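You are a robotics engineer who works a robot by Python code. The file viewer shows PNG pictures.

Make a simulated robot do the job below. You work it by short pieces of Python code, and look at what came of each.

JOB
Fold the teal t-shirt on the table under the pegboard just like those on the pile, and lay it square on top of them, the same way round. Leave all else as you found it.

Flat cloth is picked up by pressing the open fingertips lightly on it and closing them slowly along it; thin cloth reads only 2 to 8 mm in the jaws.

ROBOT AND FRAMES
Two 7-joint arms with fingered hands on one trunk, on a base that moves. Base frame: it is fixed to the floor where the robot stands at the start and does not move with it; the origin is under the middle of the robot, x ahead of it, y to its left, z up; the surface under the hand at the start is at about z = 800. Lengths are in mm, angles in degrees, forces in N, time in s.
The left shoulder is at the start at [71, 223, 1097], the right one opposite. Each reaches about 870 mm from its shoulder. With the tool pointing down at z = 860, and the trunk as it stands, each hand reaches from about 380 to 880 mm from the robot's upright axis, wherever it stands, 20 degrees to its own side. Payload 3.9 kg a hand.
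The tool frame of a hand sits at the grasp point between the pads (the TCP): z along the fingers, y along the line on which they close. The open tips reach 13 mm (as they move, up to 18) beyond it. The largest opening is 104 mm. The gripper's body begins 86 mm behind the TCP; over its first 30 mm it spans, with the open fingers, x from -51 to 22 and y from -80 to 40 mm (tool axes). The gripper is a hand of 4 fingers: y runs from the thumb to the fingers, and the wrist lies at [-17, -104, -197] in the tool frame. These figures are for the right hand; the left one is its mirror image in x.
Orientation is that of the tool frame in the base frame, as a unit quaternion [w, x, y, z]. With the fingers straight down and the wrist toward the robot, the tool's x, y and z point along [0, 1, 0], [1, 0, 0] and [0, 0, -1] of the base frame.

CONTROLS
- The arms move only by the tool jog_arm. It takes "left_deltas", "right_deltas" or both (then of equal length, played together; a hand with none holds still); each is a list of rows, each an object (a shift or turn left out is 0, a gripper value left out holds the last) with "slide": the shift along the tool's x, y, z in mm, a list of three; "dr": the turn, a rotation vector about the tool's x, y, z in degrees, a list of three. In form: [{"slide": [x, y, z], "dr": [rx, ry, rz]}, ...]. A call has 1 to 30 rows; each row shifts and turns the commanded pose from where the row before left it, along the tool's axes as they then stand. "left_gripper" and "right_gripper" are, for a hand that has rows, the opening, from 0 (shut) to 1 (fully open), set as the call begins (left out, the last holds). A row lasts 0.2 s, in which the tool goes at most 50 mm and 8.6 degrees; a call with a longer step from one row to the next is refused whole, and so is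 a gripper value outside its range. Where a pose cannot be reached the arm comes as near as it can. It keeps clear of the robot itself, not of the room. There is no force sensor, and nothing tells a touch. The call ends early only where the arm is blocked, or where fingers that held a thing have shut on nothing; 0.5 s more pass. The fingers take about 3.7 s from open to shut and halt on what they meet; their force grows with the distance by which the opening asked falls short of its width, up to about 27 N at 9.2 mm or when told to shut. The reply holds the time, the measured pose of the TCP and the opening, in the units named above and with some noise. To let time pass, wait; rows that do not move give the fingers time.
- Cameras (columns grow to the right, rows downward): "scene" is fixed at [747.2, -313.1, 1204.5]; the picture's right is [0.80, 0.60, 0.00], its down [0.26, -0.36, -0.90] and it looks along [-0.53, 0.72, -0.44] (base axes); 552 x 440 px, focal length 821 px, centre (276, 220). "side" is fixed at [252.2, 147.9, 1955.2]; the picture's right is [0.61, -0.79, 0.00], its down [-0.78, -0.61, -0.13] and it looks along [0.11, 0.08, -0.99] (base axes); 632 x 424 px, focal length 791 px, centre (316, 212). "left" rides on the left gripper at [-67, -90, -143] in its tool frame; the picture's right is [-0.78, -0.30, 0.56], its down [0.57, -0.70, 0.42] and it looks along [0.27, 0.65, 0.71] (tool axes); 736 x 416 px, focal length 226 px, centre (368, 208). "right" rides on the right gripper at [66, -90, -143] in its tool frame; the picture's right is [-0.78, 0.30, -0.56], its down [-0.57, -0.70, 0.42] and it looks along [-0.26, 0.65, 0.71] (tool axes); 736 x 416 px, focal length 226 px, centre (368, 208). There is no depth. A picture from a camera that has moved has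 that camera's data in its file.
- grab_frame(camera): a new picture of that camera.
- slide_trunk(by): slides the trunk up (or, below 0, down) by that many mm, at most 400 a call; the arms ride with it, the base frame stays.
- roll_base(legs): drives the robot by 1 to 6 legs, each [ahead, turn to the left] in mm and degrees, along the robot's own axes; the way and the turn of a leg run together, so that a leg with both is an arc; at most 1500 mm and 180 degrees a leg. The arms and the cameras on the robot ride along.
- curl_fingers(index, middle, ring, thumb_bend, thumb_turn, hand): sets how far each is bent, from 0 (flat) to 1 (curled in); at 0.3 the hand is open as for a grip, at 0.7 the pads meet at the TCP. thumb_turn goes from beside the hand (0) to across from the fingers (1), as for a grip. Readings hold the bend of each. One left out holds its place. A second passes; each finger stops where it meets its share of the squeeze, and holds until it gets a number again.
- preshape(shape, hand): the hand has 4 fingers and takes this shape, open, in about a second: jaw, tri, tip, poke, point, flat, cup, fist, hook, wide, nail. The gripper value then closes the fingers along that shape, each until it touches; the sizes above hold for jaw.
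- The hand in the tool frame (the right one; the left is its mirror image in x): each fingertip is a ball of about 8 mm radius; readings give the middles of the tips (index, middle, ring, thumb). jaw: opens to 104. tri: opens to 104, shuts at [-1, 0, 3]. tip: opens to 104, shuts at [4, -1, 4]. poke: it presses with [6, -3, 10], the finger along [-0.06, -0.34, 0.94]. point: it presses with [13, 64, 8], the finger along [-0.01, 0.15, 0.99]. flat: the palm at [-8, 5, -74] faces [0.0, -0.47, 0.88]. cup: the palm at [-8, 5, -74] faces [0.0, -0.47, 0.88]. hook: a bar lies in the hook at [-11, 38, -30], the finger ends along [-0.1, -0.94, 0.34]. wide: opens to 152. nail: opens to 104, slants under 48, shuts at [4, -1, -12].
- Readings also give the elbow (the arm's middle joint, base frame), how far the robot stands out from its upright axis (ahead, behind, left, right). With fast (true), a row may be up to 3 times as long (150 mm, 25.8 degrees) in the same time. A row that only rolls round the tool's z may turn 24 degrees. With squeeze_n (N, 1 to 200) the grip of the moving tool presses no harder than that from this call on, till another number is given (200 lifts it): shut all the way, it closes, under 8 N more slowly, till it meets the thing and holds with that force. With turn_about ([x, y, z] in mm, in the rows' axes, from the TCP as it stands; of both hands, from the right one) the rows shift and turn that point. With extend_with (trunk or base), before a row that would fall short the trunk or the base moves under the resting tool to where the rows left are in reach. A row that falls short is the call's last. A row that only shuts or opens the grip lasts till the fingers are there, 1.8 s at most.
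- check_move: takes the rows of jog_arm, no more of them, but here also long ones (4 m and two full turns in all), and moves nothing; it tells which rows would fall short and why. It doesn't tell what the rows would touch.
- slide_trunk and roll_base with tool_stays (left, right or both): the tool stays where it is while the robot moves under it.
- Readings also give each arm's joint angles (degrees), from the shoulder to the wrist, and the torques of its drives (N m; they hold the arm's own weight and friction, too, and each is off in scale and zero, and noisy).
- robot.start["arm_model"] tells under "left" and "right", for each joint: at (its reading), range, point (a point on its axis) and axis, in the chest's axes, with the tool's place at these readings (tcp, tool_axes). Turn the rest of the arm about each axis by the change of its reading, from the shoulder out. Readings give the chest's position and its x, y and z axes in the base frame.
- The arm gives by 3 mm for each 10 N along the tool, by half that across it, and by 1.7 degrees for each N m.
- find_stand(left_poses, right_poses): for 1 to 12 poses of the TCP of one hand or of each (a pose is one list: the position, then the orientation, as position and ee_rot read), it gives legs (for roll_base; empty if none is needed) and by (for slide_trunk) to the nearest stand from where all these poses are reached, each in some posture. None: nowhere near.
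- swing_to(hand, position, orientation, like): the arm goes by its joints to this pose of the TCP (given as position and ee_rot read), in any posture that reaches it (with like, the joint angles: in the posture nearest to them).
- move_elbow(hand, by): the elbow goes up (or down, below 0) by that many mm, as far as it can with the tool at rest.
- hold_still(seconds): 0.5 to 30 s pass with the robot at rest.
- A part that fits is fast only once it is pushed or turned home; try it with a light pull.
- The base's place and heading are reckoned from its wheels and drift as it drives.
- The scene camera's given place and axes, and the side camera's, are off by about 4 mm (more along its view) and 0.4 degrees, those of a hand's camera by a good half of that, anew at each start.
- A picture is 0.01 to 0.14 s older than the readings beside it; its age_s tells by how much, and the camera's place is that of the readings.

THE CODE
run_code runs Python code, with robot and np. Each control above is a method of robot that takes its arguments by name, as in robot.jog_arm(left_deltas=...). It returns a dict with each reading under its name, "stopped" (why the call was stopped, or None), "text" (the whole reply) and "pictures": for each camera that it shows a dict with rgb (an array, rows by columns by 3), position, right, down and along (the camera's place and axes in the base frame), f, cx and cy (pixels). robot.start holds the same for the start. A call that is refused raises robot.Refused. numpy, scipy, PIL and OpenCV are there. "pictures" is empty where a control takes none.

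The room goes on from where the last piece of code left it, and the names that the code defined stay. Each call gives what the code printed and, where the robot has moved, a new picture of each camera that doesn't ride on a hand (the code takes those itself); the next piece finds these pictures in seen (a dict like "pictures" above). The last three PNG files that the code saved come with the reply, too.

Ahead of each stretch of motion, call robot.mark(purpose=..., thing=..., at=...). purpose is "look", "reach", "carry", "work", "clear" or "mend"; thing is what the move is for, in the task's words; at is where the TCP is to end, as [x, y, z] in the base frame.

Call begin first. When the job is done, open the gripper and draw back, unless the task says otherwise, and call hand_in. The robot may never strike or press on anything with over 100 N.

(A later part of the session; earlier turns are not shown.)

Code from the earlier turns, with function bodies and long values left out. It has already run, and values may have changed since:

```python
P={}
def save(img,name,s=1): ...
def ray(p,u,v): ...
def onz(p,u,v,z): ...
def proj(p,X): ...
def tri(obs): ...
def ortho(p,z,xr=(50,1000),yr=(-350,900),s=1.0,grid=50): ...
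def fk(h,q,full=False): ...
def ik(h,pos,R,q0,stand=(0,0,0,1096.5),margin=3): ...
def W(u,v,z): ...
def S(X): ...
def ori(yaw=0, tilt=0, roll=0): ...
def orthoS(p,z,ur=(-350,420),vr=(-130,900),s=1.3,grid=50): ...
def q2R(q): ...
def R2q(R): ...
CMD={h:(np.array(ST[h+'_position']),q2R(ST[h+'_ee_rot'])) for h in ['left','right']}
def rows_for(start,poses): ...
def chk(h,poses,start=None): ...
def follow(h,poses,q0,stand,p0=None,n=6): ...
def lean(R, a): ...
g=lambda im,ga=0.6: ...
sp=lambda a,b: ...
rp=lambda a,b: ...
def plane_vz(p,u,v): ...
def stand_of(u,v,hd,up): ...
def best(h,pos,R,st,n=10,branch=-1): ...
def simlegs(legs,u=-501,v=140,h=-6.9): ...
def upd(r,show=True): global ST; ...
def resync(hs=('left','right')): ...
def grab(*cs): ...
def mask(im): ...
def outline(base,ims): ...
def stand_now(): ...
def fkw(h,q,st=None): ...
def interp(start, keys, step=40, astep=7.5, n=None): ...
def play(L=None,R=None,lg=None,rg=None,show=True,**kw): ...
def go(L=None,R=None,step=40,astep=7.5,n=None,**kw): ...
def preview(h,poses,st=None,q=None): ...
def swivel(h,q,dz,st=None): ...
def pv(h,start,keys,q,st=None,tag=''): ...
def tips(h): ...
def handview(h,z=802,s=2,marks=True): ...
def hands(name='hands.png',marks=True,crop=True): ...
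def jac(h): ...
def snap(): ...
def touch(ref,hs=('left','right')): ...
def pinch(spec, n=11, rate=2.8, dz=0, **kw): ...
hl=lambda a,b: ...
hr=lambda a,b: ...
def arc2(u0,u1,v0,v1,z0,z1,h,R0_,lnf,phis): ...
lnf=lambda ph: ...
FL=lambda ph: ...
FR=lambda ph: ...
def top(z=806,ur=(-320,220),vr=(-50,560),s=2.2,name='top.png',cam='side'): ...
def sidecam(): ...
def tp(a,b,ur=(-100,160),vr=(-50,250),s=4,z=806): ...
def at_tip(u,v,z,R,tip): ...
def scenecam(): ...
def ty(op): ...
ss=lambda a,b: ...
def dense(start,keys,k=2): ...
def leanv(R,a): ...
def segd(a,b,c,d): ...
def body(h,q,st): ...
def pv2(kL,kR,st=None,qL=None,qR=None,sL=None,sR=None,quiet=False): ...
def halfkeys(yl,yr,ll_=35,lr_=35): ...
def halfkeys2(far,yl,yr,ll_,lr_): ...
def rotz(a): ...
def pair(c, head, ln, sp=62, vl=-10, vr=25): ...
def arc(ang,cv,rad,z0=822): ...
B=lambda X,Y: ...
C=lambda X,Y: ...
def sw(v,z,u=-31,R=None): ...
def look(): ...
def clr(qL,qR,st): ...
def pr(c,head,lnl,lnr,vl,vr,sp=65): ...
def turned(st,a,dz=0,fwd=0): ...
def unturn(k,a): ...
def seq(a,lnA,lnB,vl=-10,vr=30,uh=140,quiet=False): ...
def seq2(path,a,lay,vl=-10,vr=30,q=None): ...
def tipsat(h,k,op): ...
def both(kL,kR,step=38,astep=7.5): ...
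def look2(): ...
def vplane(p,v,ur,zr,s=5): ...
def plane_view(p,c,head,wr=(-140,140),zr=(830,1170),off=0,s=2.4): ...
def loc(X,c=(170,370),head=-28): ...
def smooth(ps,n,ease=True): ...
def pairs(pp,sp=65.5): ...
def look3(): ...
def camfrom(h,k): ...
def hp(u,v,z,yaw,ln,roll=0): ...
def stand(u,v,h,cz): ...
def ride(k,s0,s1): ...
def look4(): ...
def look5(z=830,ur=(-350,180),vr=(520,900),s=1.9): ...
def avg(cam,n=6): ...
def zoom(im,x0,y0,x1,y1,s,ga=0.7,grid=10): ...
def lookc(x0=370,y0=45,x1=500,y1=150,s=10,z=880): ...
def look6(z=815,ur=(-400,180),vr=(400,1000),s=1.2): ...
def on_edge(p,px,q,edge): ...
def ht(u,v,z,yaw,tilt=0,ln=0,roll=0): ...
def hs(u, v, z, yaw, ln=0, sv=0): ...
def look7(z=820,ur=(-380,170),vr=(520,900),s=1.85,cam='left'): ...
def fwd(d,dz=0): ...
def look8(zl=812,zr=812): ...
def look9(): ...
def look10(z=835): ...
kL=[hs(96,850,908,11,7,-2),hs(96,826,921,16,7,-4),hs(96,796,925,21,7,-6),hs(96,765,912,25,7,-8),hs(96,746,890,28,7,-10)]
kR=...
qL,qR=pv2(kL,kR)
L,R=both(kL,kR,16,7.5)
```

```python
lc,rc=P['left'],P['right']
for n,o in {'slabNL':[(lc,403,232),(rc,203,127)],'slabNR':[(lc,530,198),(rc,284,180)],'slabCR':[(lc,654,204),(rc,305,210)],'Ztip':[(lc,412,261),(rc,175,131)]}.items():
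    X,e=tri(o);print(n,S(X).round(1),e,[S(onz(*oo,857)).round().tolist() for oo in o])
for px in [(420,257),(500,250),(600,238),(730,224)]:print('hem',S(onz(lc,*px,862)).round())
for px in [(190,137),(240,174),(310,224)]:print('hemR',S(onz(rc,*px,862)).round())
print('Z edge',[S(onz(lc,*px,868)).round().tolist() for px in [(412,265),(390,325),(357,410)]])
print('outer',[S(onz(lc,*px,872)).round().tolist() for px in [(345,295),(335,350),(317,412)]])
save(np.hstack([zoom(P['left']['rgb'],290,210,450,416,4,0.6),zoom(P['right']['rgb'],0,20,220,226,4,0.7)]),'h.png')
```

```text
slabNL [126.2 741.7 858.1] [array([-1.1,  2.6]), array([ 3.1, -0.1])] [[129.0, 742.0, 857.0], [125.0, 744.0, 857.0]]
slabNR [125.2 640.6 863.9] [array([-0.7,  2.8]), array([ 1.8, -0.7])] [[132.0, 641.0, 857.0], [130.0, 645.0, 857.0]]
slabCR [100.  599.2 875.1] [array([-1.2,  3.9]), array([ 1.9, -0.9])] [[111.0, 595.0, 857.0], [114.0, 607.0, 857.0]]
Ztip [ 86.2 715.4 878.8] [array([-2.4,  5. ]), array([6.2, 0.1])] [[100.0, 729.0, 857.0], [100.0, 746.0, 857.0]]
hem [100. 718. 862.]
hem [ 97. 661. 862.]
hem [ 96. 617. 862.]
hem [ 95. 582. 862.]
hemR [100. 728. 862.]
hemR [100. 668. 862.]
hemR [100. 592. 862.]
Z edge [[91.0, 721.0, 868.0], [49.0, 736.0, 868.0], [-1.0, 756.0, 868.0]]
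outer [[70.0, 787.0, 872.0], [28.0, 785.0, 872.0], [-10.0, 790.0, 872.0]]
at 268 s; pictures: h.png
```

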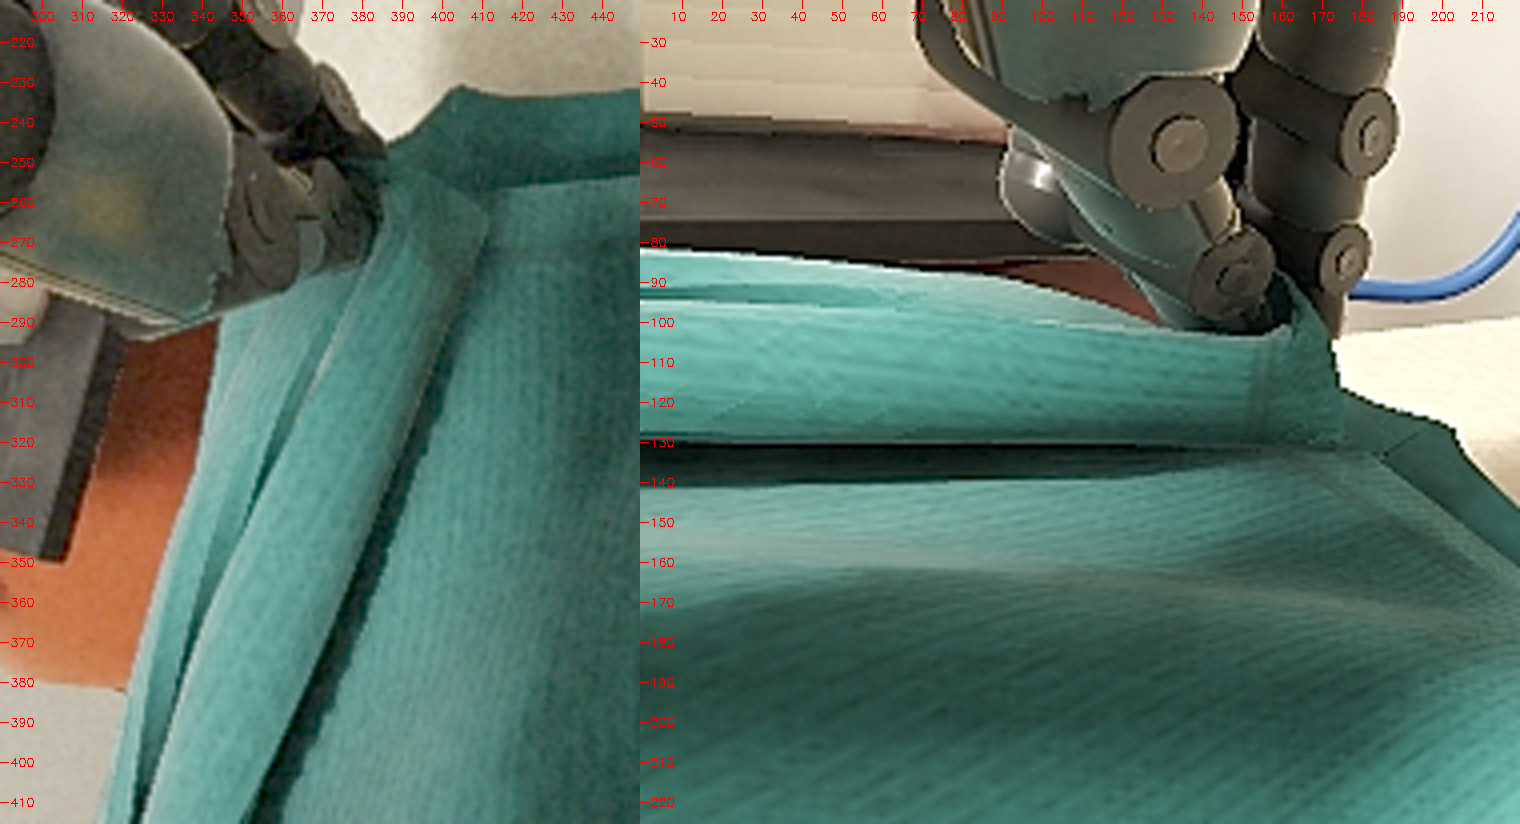

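```python
kL=[hs(90,750,930,24,7,-6),hs(20,800,975,10,5,0),hs(-70,850,990,0,3,0),hs(-110,870,990,-8,2,0),hs(-110,870,990,-8,2,0),hs(-110,870,990,-8,2,0)]
for ye,ln,sv in[(-35,12,0),(-50,18,-8),(-25,10,6)]:
    fr=np.array([0.0,0.15,0.35,0.6,0.85,1.0])
    pts=[(101,540,876),(99,548,898),(97,572,916),(97,603,921),(97,634,909),(97,655,888)]
    kR=[hs(*p,15+(ye-15)*f,7+(ln-7)*f,-16+(sv+16)*f) for p,f in zip(pts,fr)]
    qL,qR=pv2(kL,kR);print(qL.round(),qR.round())
```

```text
[ 90. 750. 930.] [101. 540. 876.] err 0 0 marg (48, 2) (59, 3) clear 61 elL [-354.  850. 1121.] elR [-267.  224. 1148.] minv 224
[ 20. 800. 975.] [ 99. 548. 898.] err 0 0 marg (51, 6) (61, 3) clear 86 elL [-415.  956. 1136.] elR [-262.  231. 1157.] minv 226
[-70. 850. 990.] [ 97. 572. 916.] err 0 0 marg (32, 4) (62, 3) clear 152 elL [-500. 1022. 1164.] elR [-252.  261. 1161.] minv 240
[-110.  870.  990.] [ 97. 603. 921.] err 0 0 marg (26, 4) (50, 6) clear 178 elL [-542. 1039. 1187.] elR [-245.  316. 1158.] minv 286
[-110.  870.  990.] [ 97. 634. 909.] err 0 0 marg (26, 4) (41, 2) clear 142 elL [-542. 1039. 1187.] elR [-254.  389. 1147.] minv 350
[-110.  870.  990.] [ 97. 655. 888.] err 0 0 marg (26, 4) (24, 2) clear 102 elL [-542. 1039. 1187.] elR [-286.  464. 1131.] minv 420
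[ 47.  79. -51. 117.  62. -53.  38.] [ 79.   2. -90.  31.  44. -72. 110.]
[ 90. 750. 930.] [101. 540. 876.] err 0 0 marg (48, 2) (59, 3) clear 61 elL [-354.  850. 1121.] elR [-267.  224. 1148.] minv 224
[ 20. 800. 975.] [ 99. 548. 898.] err 0 0 marg (51, 6) (62, 4) clear 85 elL [-415.  956. 1136.] elR [-264.  229. 1151.] minv 225
[-70. 850. 990.] [ 97. 572. 916.] err 0 0 marg (32, 4) (60, 6) clear 152 elL [-500. 1022. 1164.] elR [-255.  258. 1150.] minv 237
[-110.  870.  990.] [ 97. 603. 921.] err 0 0 marg (26, 4) (46, 6) clear 183 elL [-542. 1039. 1187.] elR [-248.  314. 1143.] minv 275
[-110.  870.  990.] [ 97. 634. 909.] err 0 0 marg (26, 4) (38, 6) clear 138 elL [-542. 1039. 1187.] elR [-257.  388. 1132.] minv 336
[-110.  870.  990.] [ 97. 655. 888.] err 0 0 marg (26, 4) (24, 2) clear 101 elL [-542. 1039. 1187.] elR [-287.  460. 1124.] minv 419
[ 47.  79. -51. 117.  62. -53.  38.] [ 77.   2. -84.  32.  39. -75. 128.]
[ 90. 750. 930.] [101. 540. 876.] err 0 0 marg (48, 2) (59, 3) clear 61 elL [-354.  850. 1121.] elR [-267.  224. 1148.] minv 224
[ 20. 800. 975.] [ 99. 548. 898.] err 0 0 marg (51, 6) (60, 3) clear 86 elL [-415.  956. 1136.] elR [-261.  232. 1160.] minv 226
[-70. 850. 990.] [ 97. 572. 916.] err 0 0 marg (32, 4) (60, 3) clear 153 elL [-500. 1022. 1164.] elR [-251.  263. 1167.] minv 241
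[-110.  870.  990.] [ 97. 603. 921.] err 0 0 marg (26, 4) (52, 6) clear 175 elL [-542. 1039. 1187.] elR [-244.  318. 1166.] minv 289
[-110.  870.  990.] [ 97. 634. 909.] err 0 0 marg (26, 4) (41, 2) clear 135 elL [-542. 1039. 1187.] elR [-252.  391. 1154.] minv 352
[-110.  870.  990.] [ 97. 655. 888.] err 0 0 marg (26, 4) (24, 2) clear 101 elL [-542. 1039. 1187.] elR [-285.  465. 1135.] minv 465
[ 47.  79. -51. 117.  62. -53.  38.] [ 80.   2. -94.  31.  46. -69.  99.]
at 268 s; pictures: none, as the robot has not moved
```

```python
robot.mark(purpose='clear',thing='left hem corner of the teal t-shirt',at=[float(x) for x in W(20,800,975)])
play([hs(97,745,884,28,7,-10)],None,show=False)
p,Rm=CMD['left'];y=Rm[:,1].copy();y[2]=0;y/=np.linalg.norm(y)
ks=[(p+y*d+np.array([0,0,z]),Rm) for d,z in((1,0),(4,1),(7,3),(9,7),(10,16),(10,34))]
play(ks,lg=0.3,show=False)
fr=np.array([0.0,0.15,0.35,0.6,0.85,1.0]);ye,ln,sv=-50,18,-8
kR=[hs(*p,15+(ye-15)*f,7+(ln-7)*f,-16+(sv+16)*f) for p,f in zip(pts,fr)]
kL=[hs(92,760,945,22,7,-5),hs(20,810,980,10,5,0),hs(-60,860,990,0,3,0),hs(-95,880,995,-10,2,0),hs(-95,880,995,-10,2,0),hs(-95,880,995,-10,2,0)]
robot.mark(purpose='work',thing='right hem corner of the teal t-shirt',at=[float(x) for x in kR[-1][0]])
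L,R=both(kL,kR,32,6.5);print(len(L))
play(L,R)
look7(862)
```

```text
16
t 273.8 stopped None
left uvz [-95.4 879.9 994.2] open 32.2 q [47.9, 76.5, -49.3, 113.0, 65.2, -53.3, 31.1] elbow [-533. 1037. 1181.]
right uvz [ 96.1 654.8 887.7] open 0.0 q [76.1, 1.6, -82.5, 32.1, 38.0, -75.6, 128.1] elbow [-287.  460. 1123.]
at 274 s; pictures: scene, side, a.png, h.png, o.png
```

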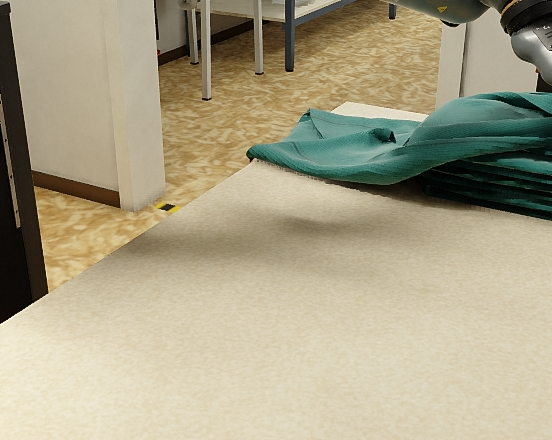

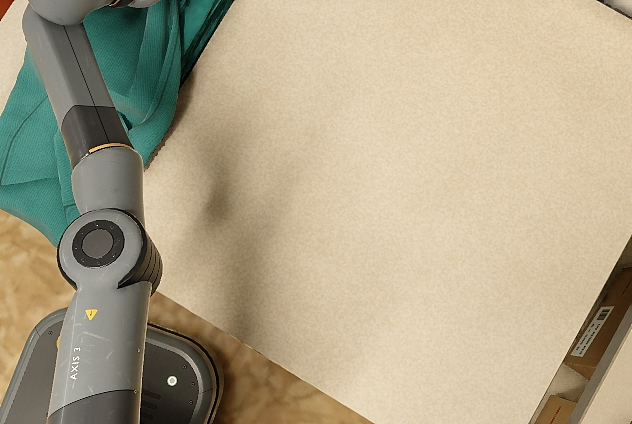

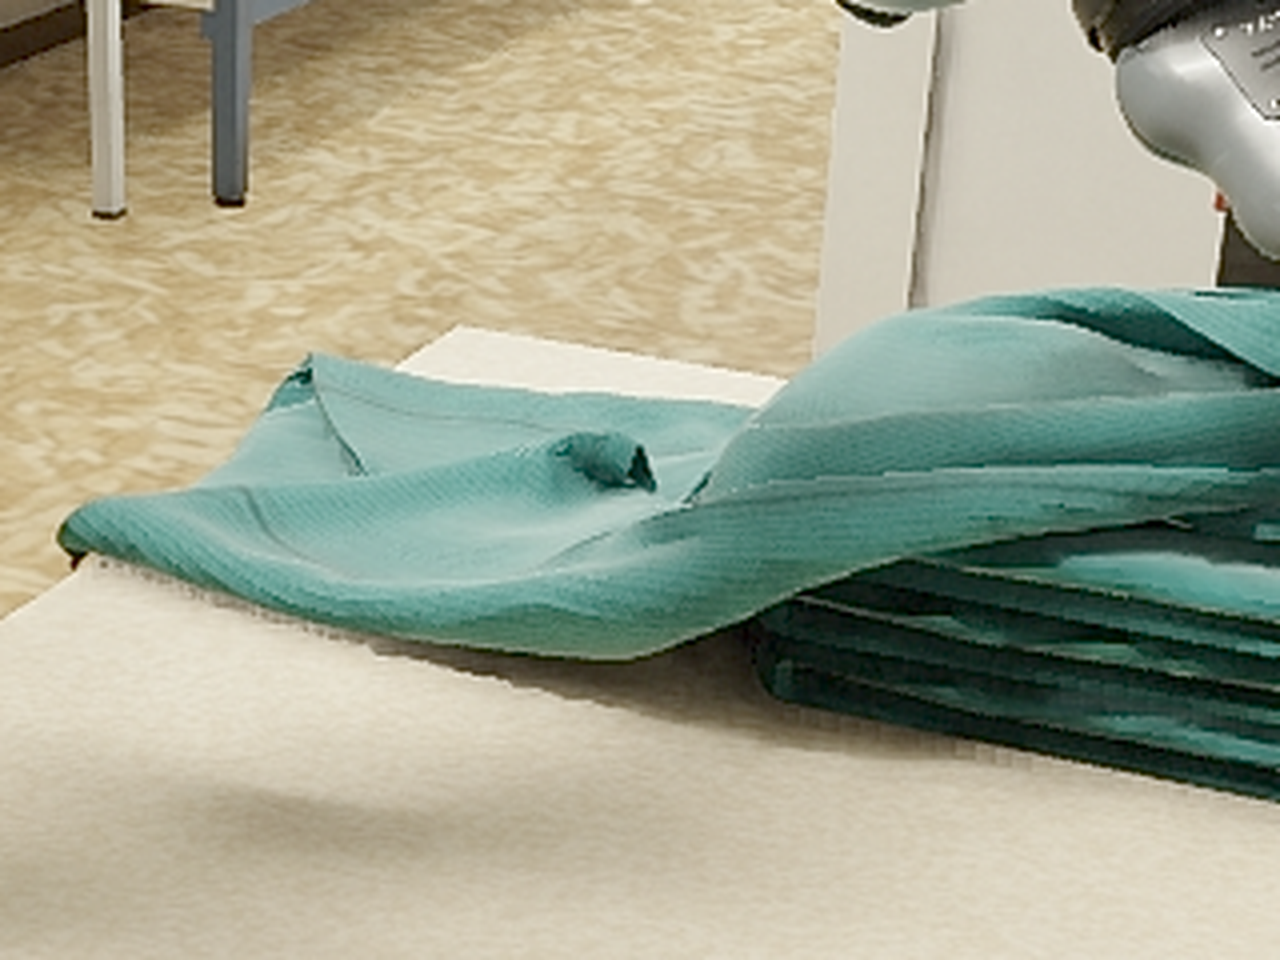

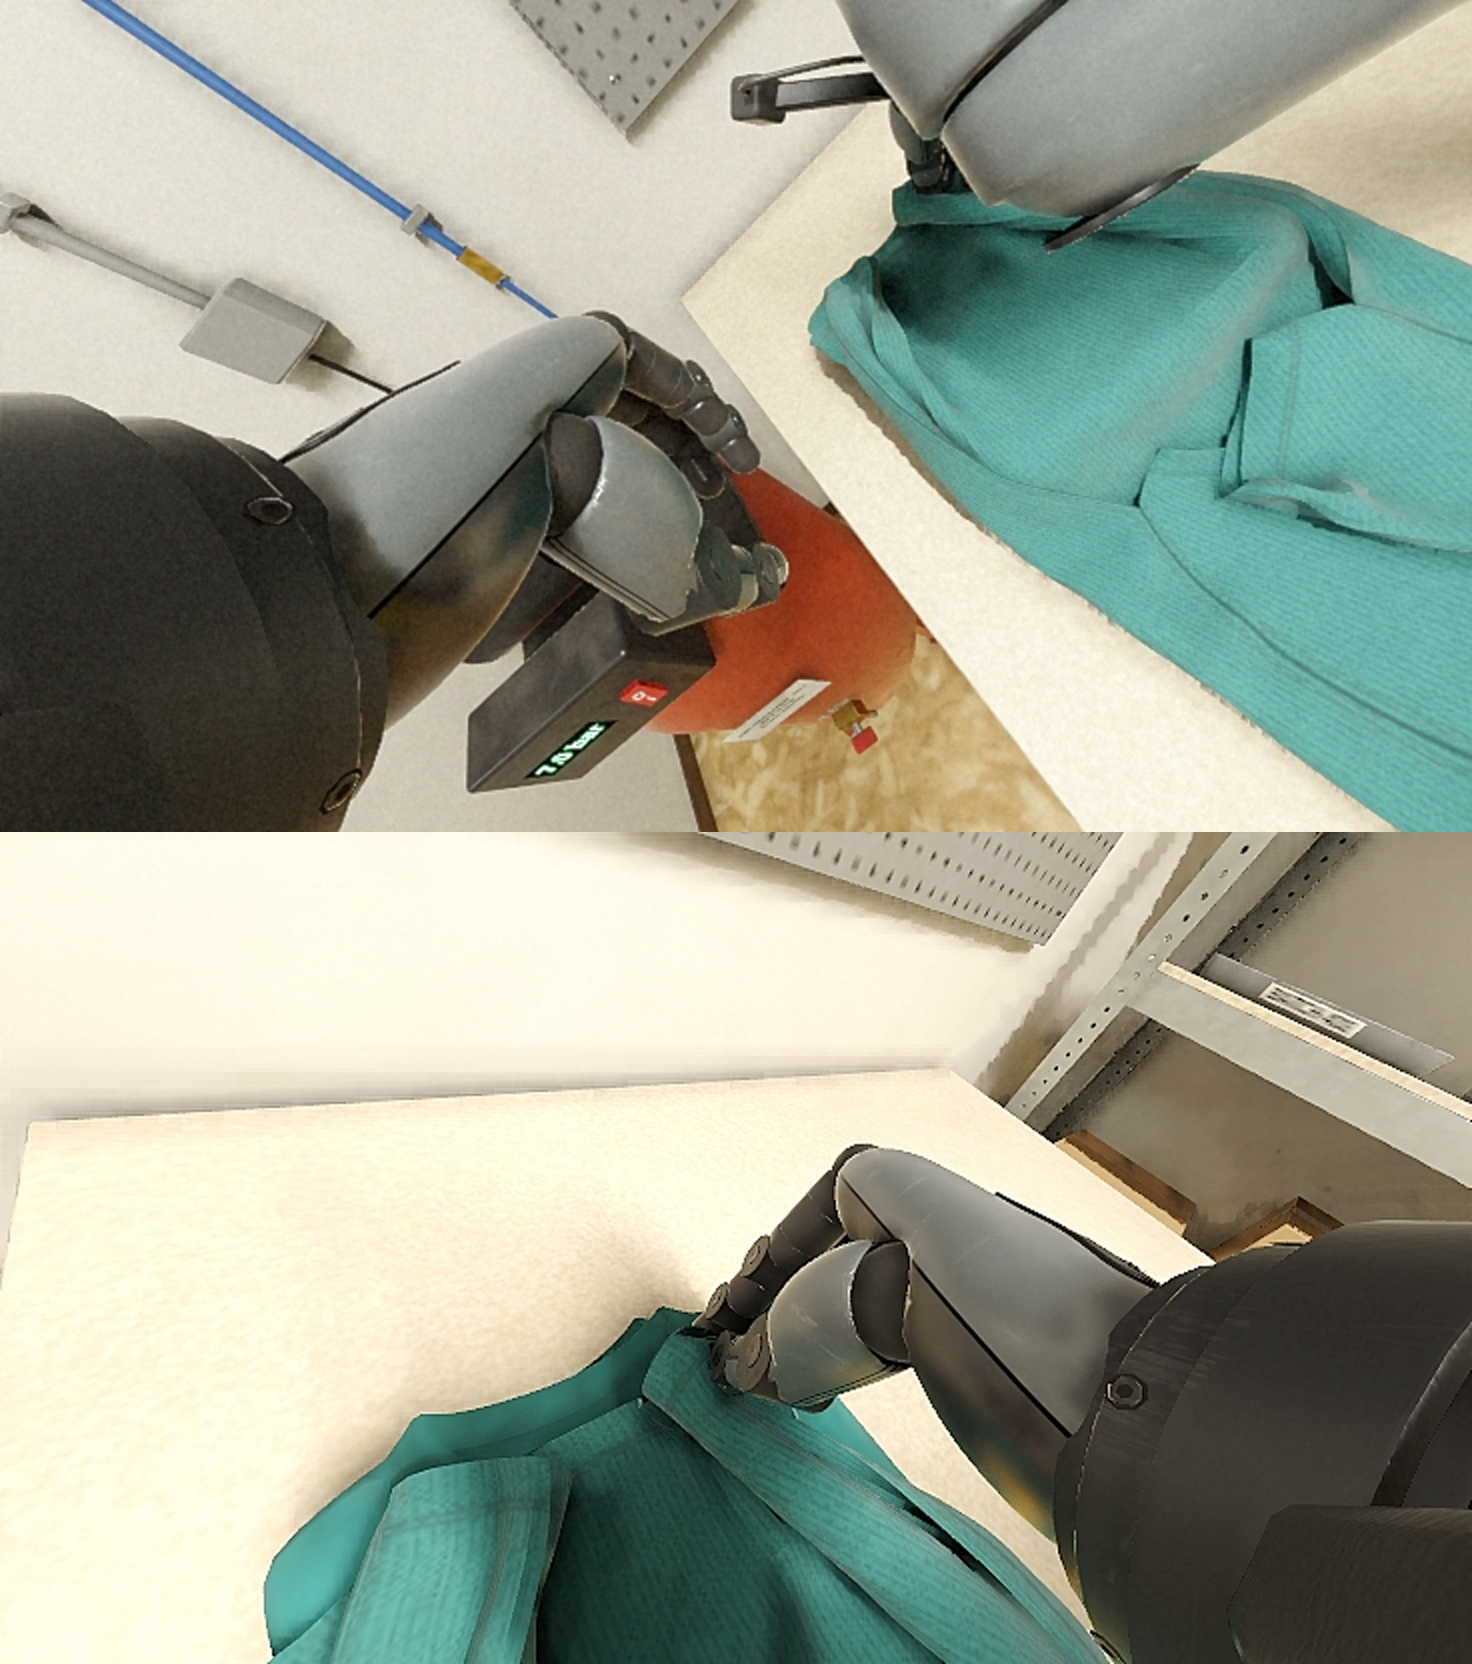

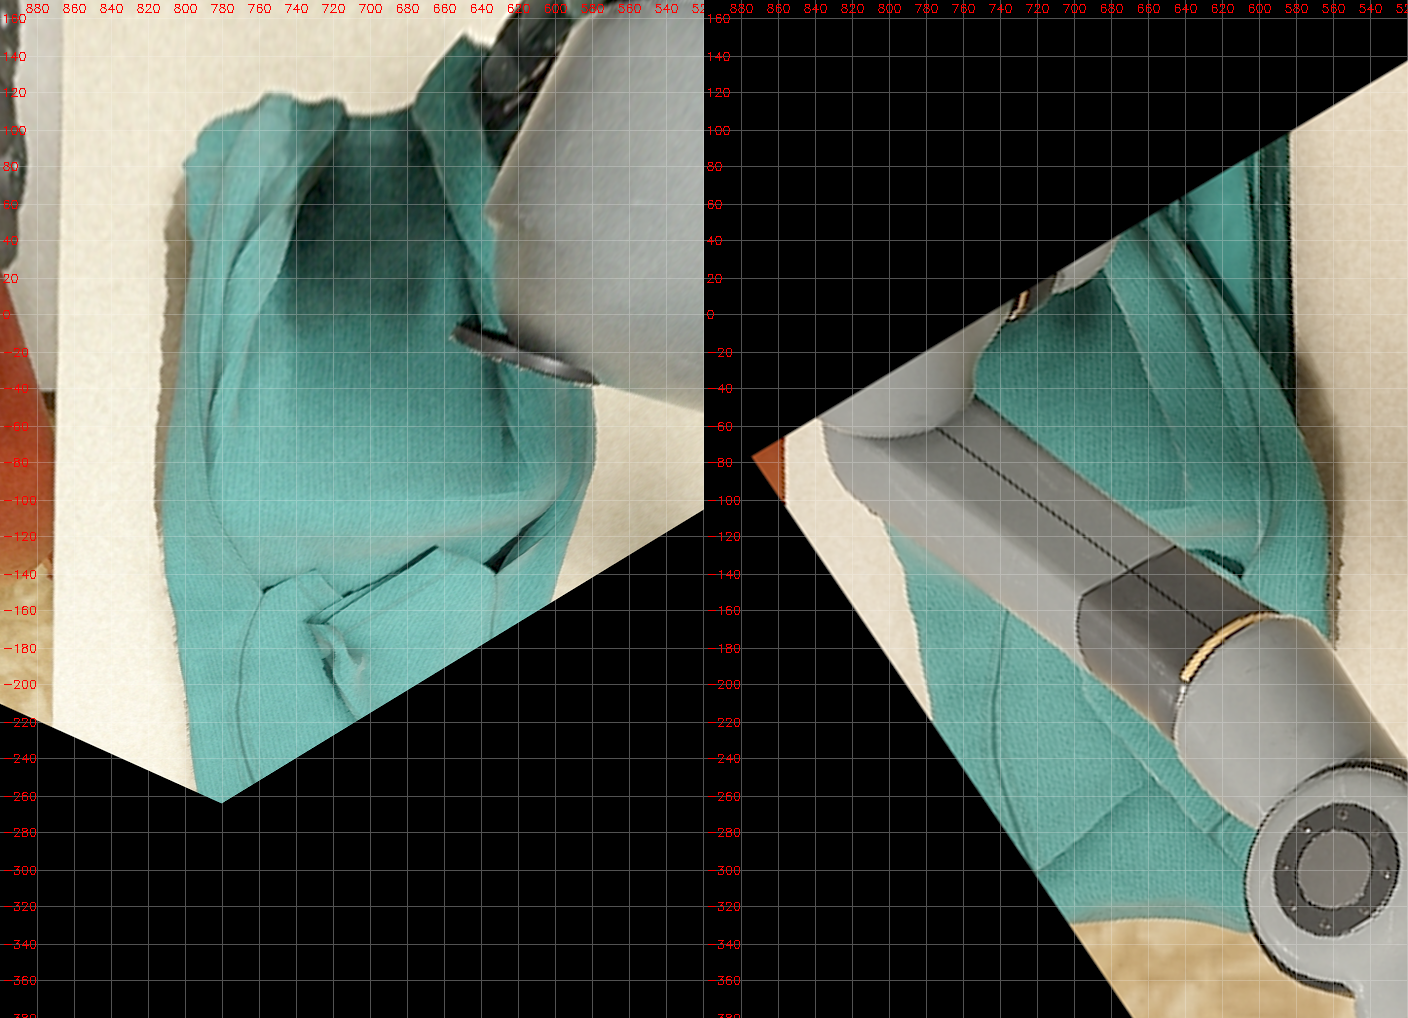

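```python
A={c:avg(c,4) for c in ('scene','left')}
save(zoom(A['scene'],330,100,430,170,12,0.6),'a.png')
save(zoom(A['left'],550,130,736,300,6),'b.png')
sc=scenecam();lc=P['left']
for n,o in {'tip':[(sc,391,131),(lc,611,248)],'r1':[(sc,384,128),(lc,635,241)],'r2':[(sc,370,132),(lc,680,250)],'Rarm':[(sc,386,150),(lc,676,152)]}.items():
    X,e=tri(o);print(n,S(X).round(1),e)
```

```text
tip [-168.6  718.3  824.6] [array([5.5, 0.3]), array([10.7,  3.1])]
r1 [-174.9  704.5  831.9] [array([4.5, 0.4]), array([9.7, 2.5])]
r2 [-193.7  692.2  827. ] [array([1.5, 0.3]), array([3.8, 0.9])]
Rarm [-138.1  615.3  838.4] [array([2.3, 0.2]), array([4.9, 0.3])]
at 274 s; pictures: a.png, b.png
```

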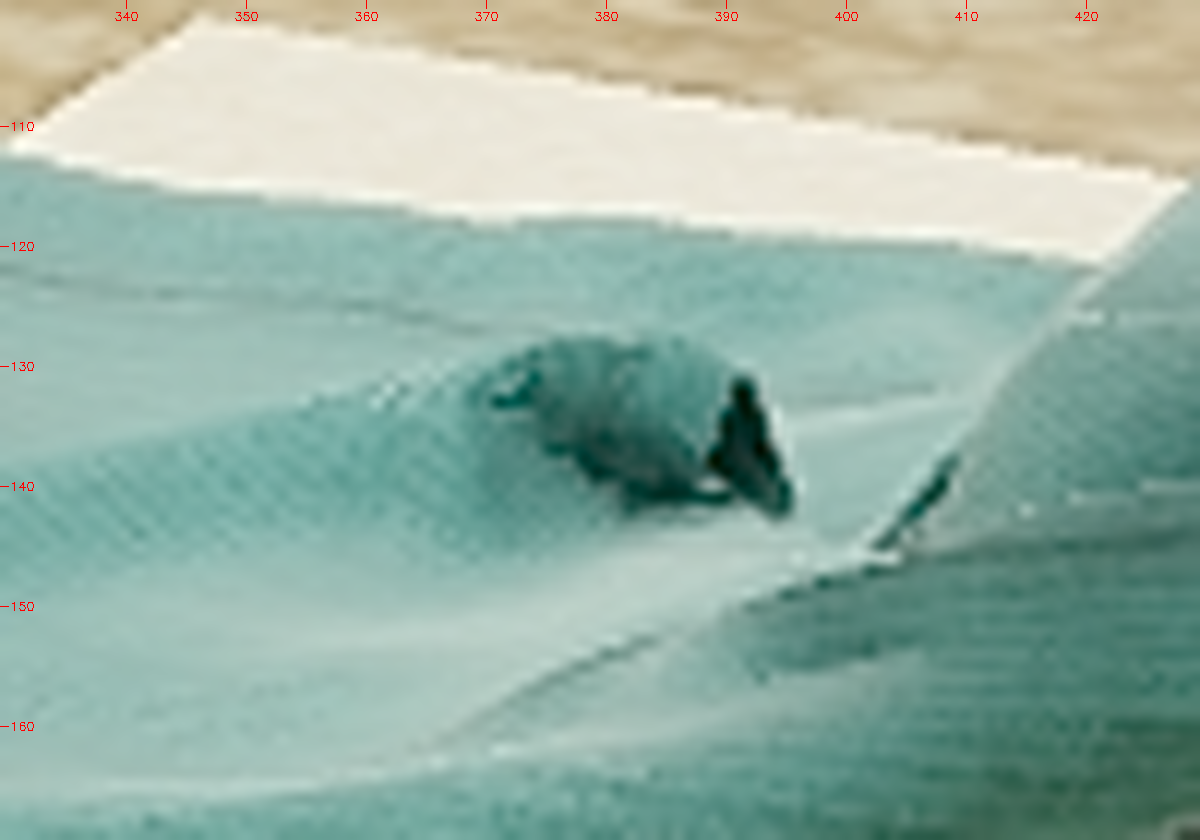

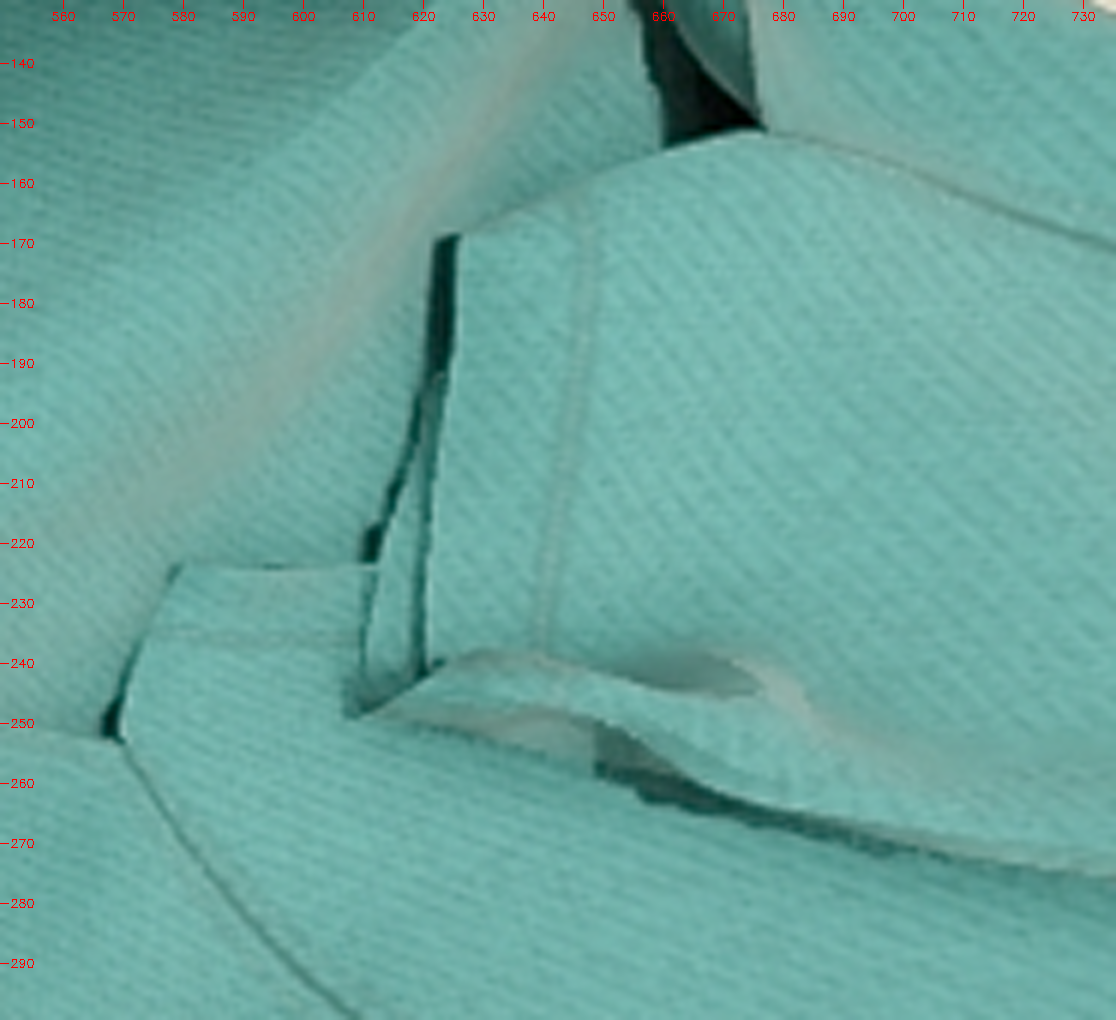

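```python
kR=[hs(94,636,910,-42,16,-6),hs(90,600,918,-28,13,-4),hs(84,568,905,-16,10,-2),hs(80,550,888,-10,8,0)]
kL=[hs(-115,860,985,-18,1,0),hs(-145,810,960,-32,0,0),hs(-170,750,915,-46,0,0),hs(-182,712,868,-54,0,0)]
qL,qR=pv2(kL,kR);print(qL.round(),qR.round())
```

```text
[-115.  860.  985.] [ 94. 636. 910.] err 0 0 marg (27, 4) (35, 6) clear 110 elL [-540. 1038. 1184.] elR [-262.  405. 1132.] minv 405
[-145.  810.  960.] [ 90. 600. 918.] err 0 0 marg (23, 4) (38, 6) clear 121 elL [-540. 1037. 1176.] elR [-249.  337. 1143.] minv 337
[-170.  750.  915.] [ 84. 568. 905.] err 0 0 marg (21, 4) (45, 6) clear 136 elL [-524. 1028. 1149.] elR [-250.  292. 1148.] minv 292
[-182.  712.  868.] [ 80. 550. 888.] err 0 0 marg (23, 4) (50, 6) clear 140 elL [-509. 1015. 1120.] elR [-252.  275. 1148.] minv 275
[ 43.  64. -60. 120.  70. -46.  -3.] [ 70.  39. -85.  79.  34. -65.  96.]
at 274 s; pictures: none, as the robot has not moved
```

```python
robot.mark(purpose='mend',thing='right side of the teal t-shirt',at=[float(x) for x in kL[-1][0]])
L,R=both(kL,kR,30,7)
play(L,R)
def look11(x0=330,y0=80,x1=460,y1=175,s=10,z=825):
    lookc(x0,y0,x1,y1,s)
    save(g(orthoS(sidecam(),z,(-380,170),(520,900),1.85,20),0.7),'o.png')
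look11()
```

```text
t 276.7 stopped None
left uvz [-182.2  712.8  867.1] open 32.2 q [43.5, 64.5, -60.6, 120.2, 69.9, -45.9, -2.8] elbow [-508. 1015. 1121.]
right uvz [ 78.9 549.9 887.1] open 0.0 q [69.6, 39.5, -84.5, 79.7, 33.1, -65.2, 96.5] elbow [-253.  273. 1144.]
left [[-175.0, 689.0, 863.0], [-159.0, 702.0, 862.0], [-142.0, 712.0, 867.0], [-196.0, 732.0, 865.0]]
right [[83.0, 556.0, 883.0], [78.0, 539.0, 883.0], [74.0, 521.0, 885.0], [70.0, 548.0, 882.0]]
at 277 s; pictures: scene, side, a.png, h.png, o.png
```

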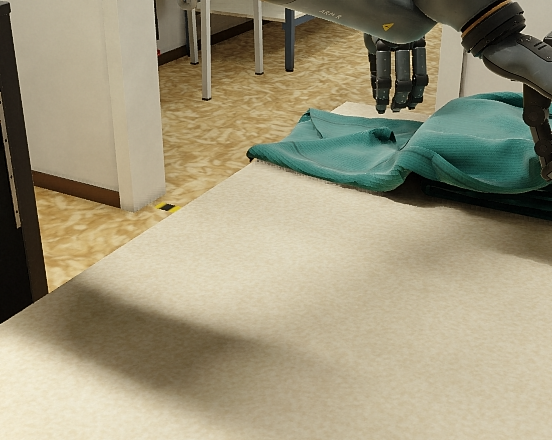

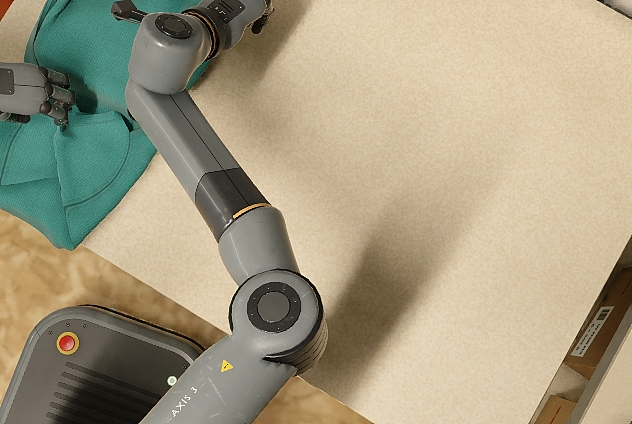

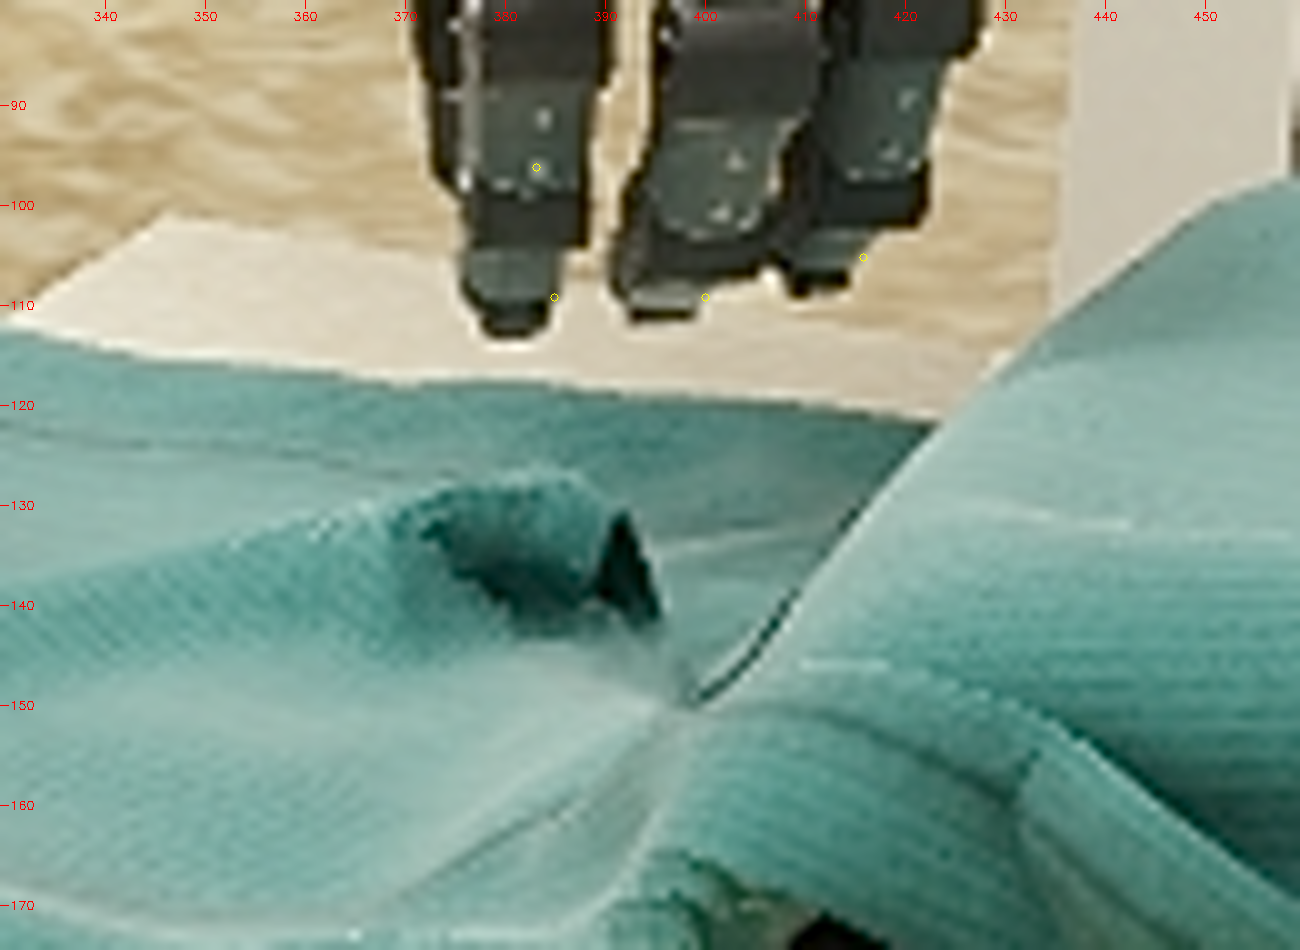

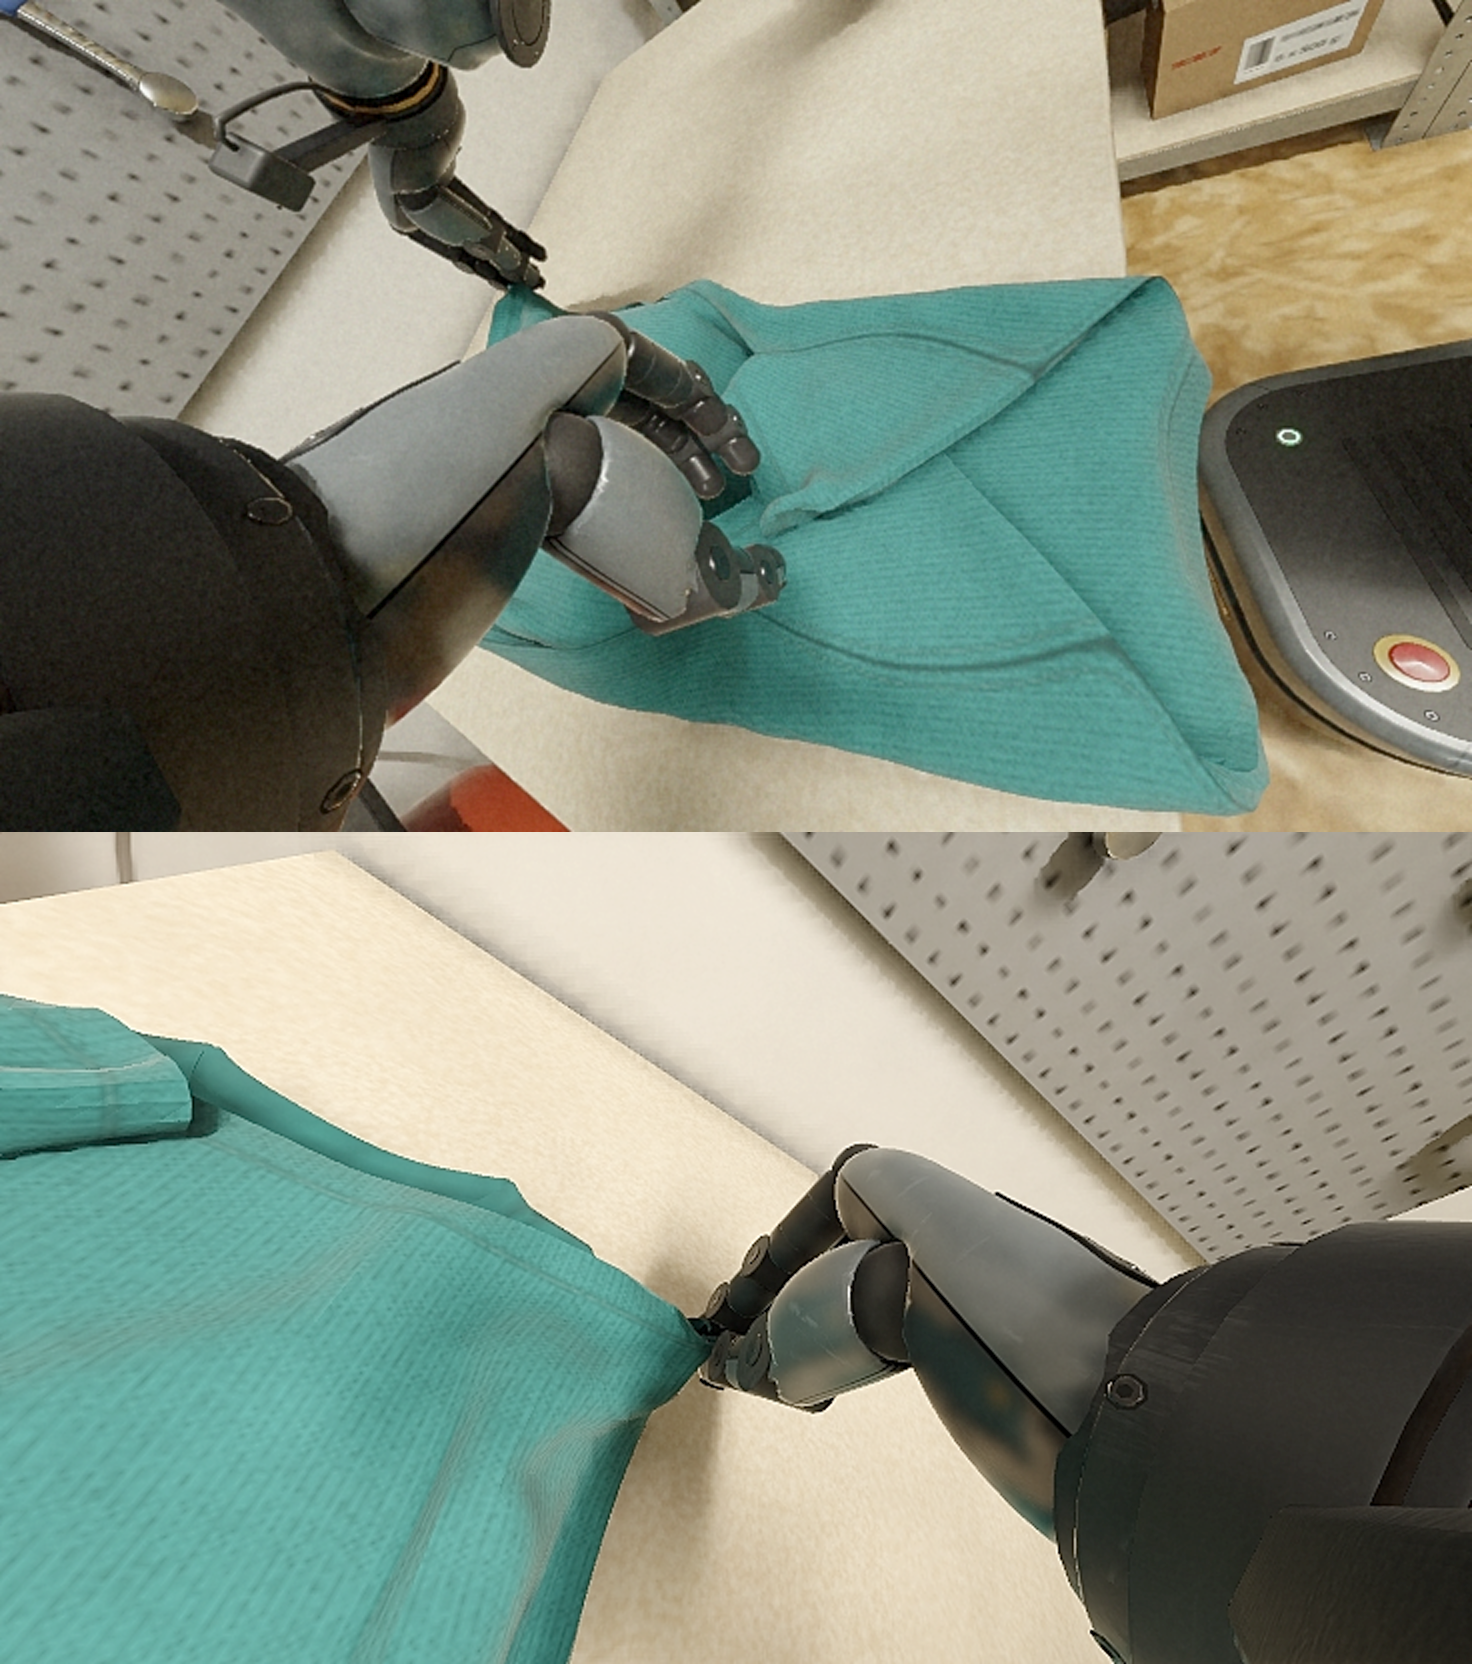

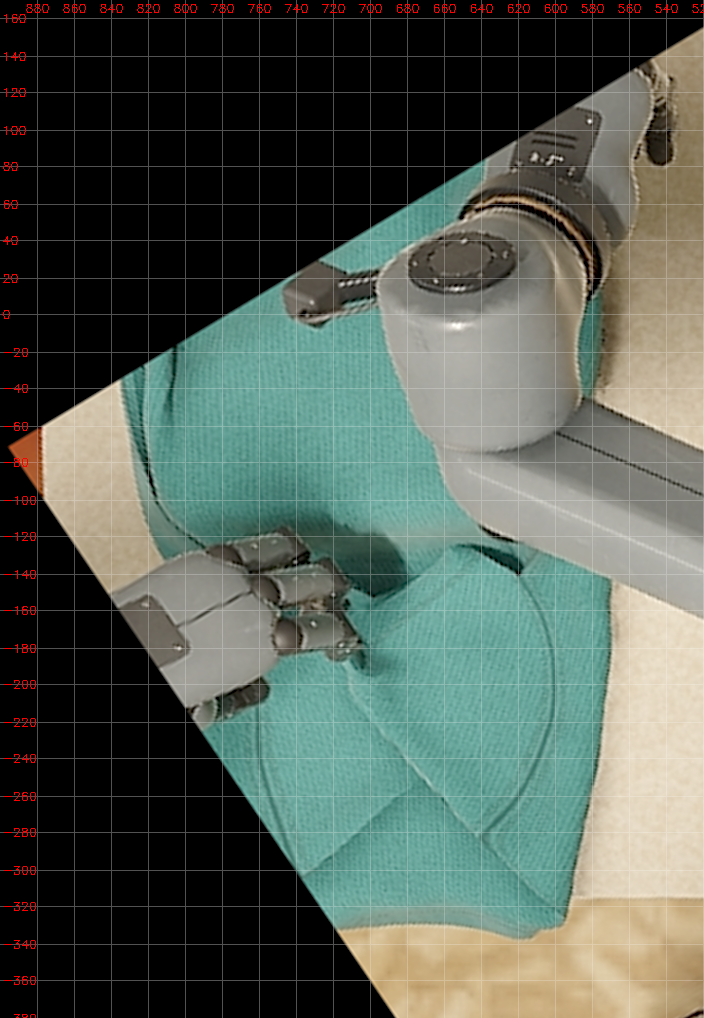

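```python
lc=P['left']
for px in [(382,261),(388,250),(400,246),(412,241),(425,250)]:print(px,S(onz(lc,*px,831)).round())
c=S(onz(lc,393,249,831))
ks=[hs(c[0],c[1]+1,846,-58),hs(c[0],c[1],830,-60),hs(c[0],c[1],825,-60)]
robot.mark(purpose='mend',thing='right sleeve of the teal t-shirt',at=[float(x) for x in ks[-1][0]])
play(interp(CMD['left'],ks,16,7))
lookc(340,95,440,165,12)
save(zoom(P['left']['rgb'],330,190,470,310,8),'h.png')
```

```text
(382, 261) [-170.  711.  831.]
(388, 250) [-175.  701.  831.]
(400, 246) [-187.  696.  831.]
(412, 241) [-198.  691.  831.]
(425, 250) [-211.  698.  831.]
t 277.8 stopped None
left uvz [-179.8  700.4  823.1] open 32.2 q [43.0, 59.0, -63.8, 113.6, 72.5, -43.9, -13.4] elbow [-495. 1001. 1099.]
right uvz [ 79.  550.2 887.3] open 0.0 q [69.7, 39.5, -84.5, 79.6, 33.2, -65.2, 96.5] elbow [-253.  274. 1145.]
left [[-175.0, 676.0, 819.0], [-158.0, 687.0, 818.0], [-140.0, 695.0, 823.0], [-192.0, 721.0, 821.0]]
right [[83.0, 557.0, 883.0], [78.0, 539.0, 883.0], [74.0, 521.0, 885.0], [70.0, 548.0, 882.0]]
at 278 s; pictures: scene, side, a.png, h.png
```

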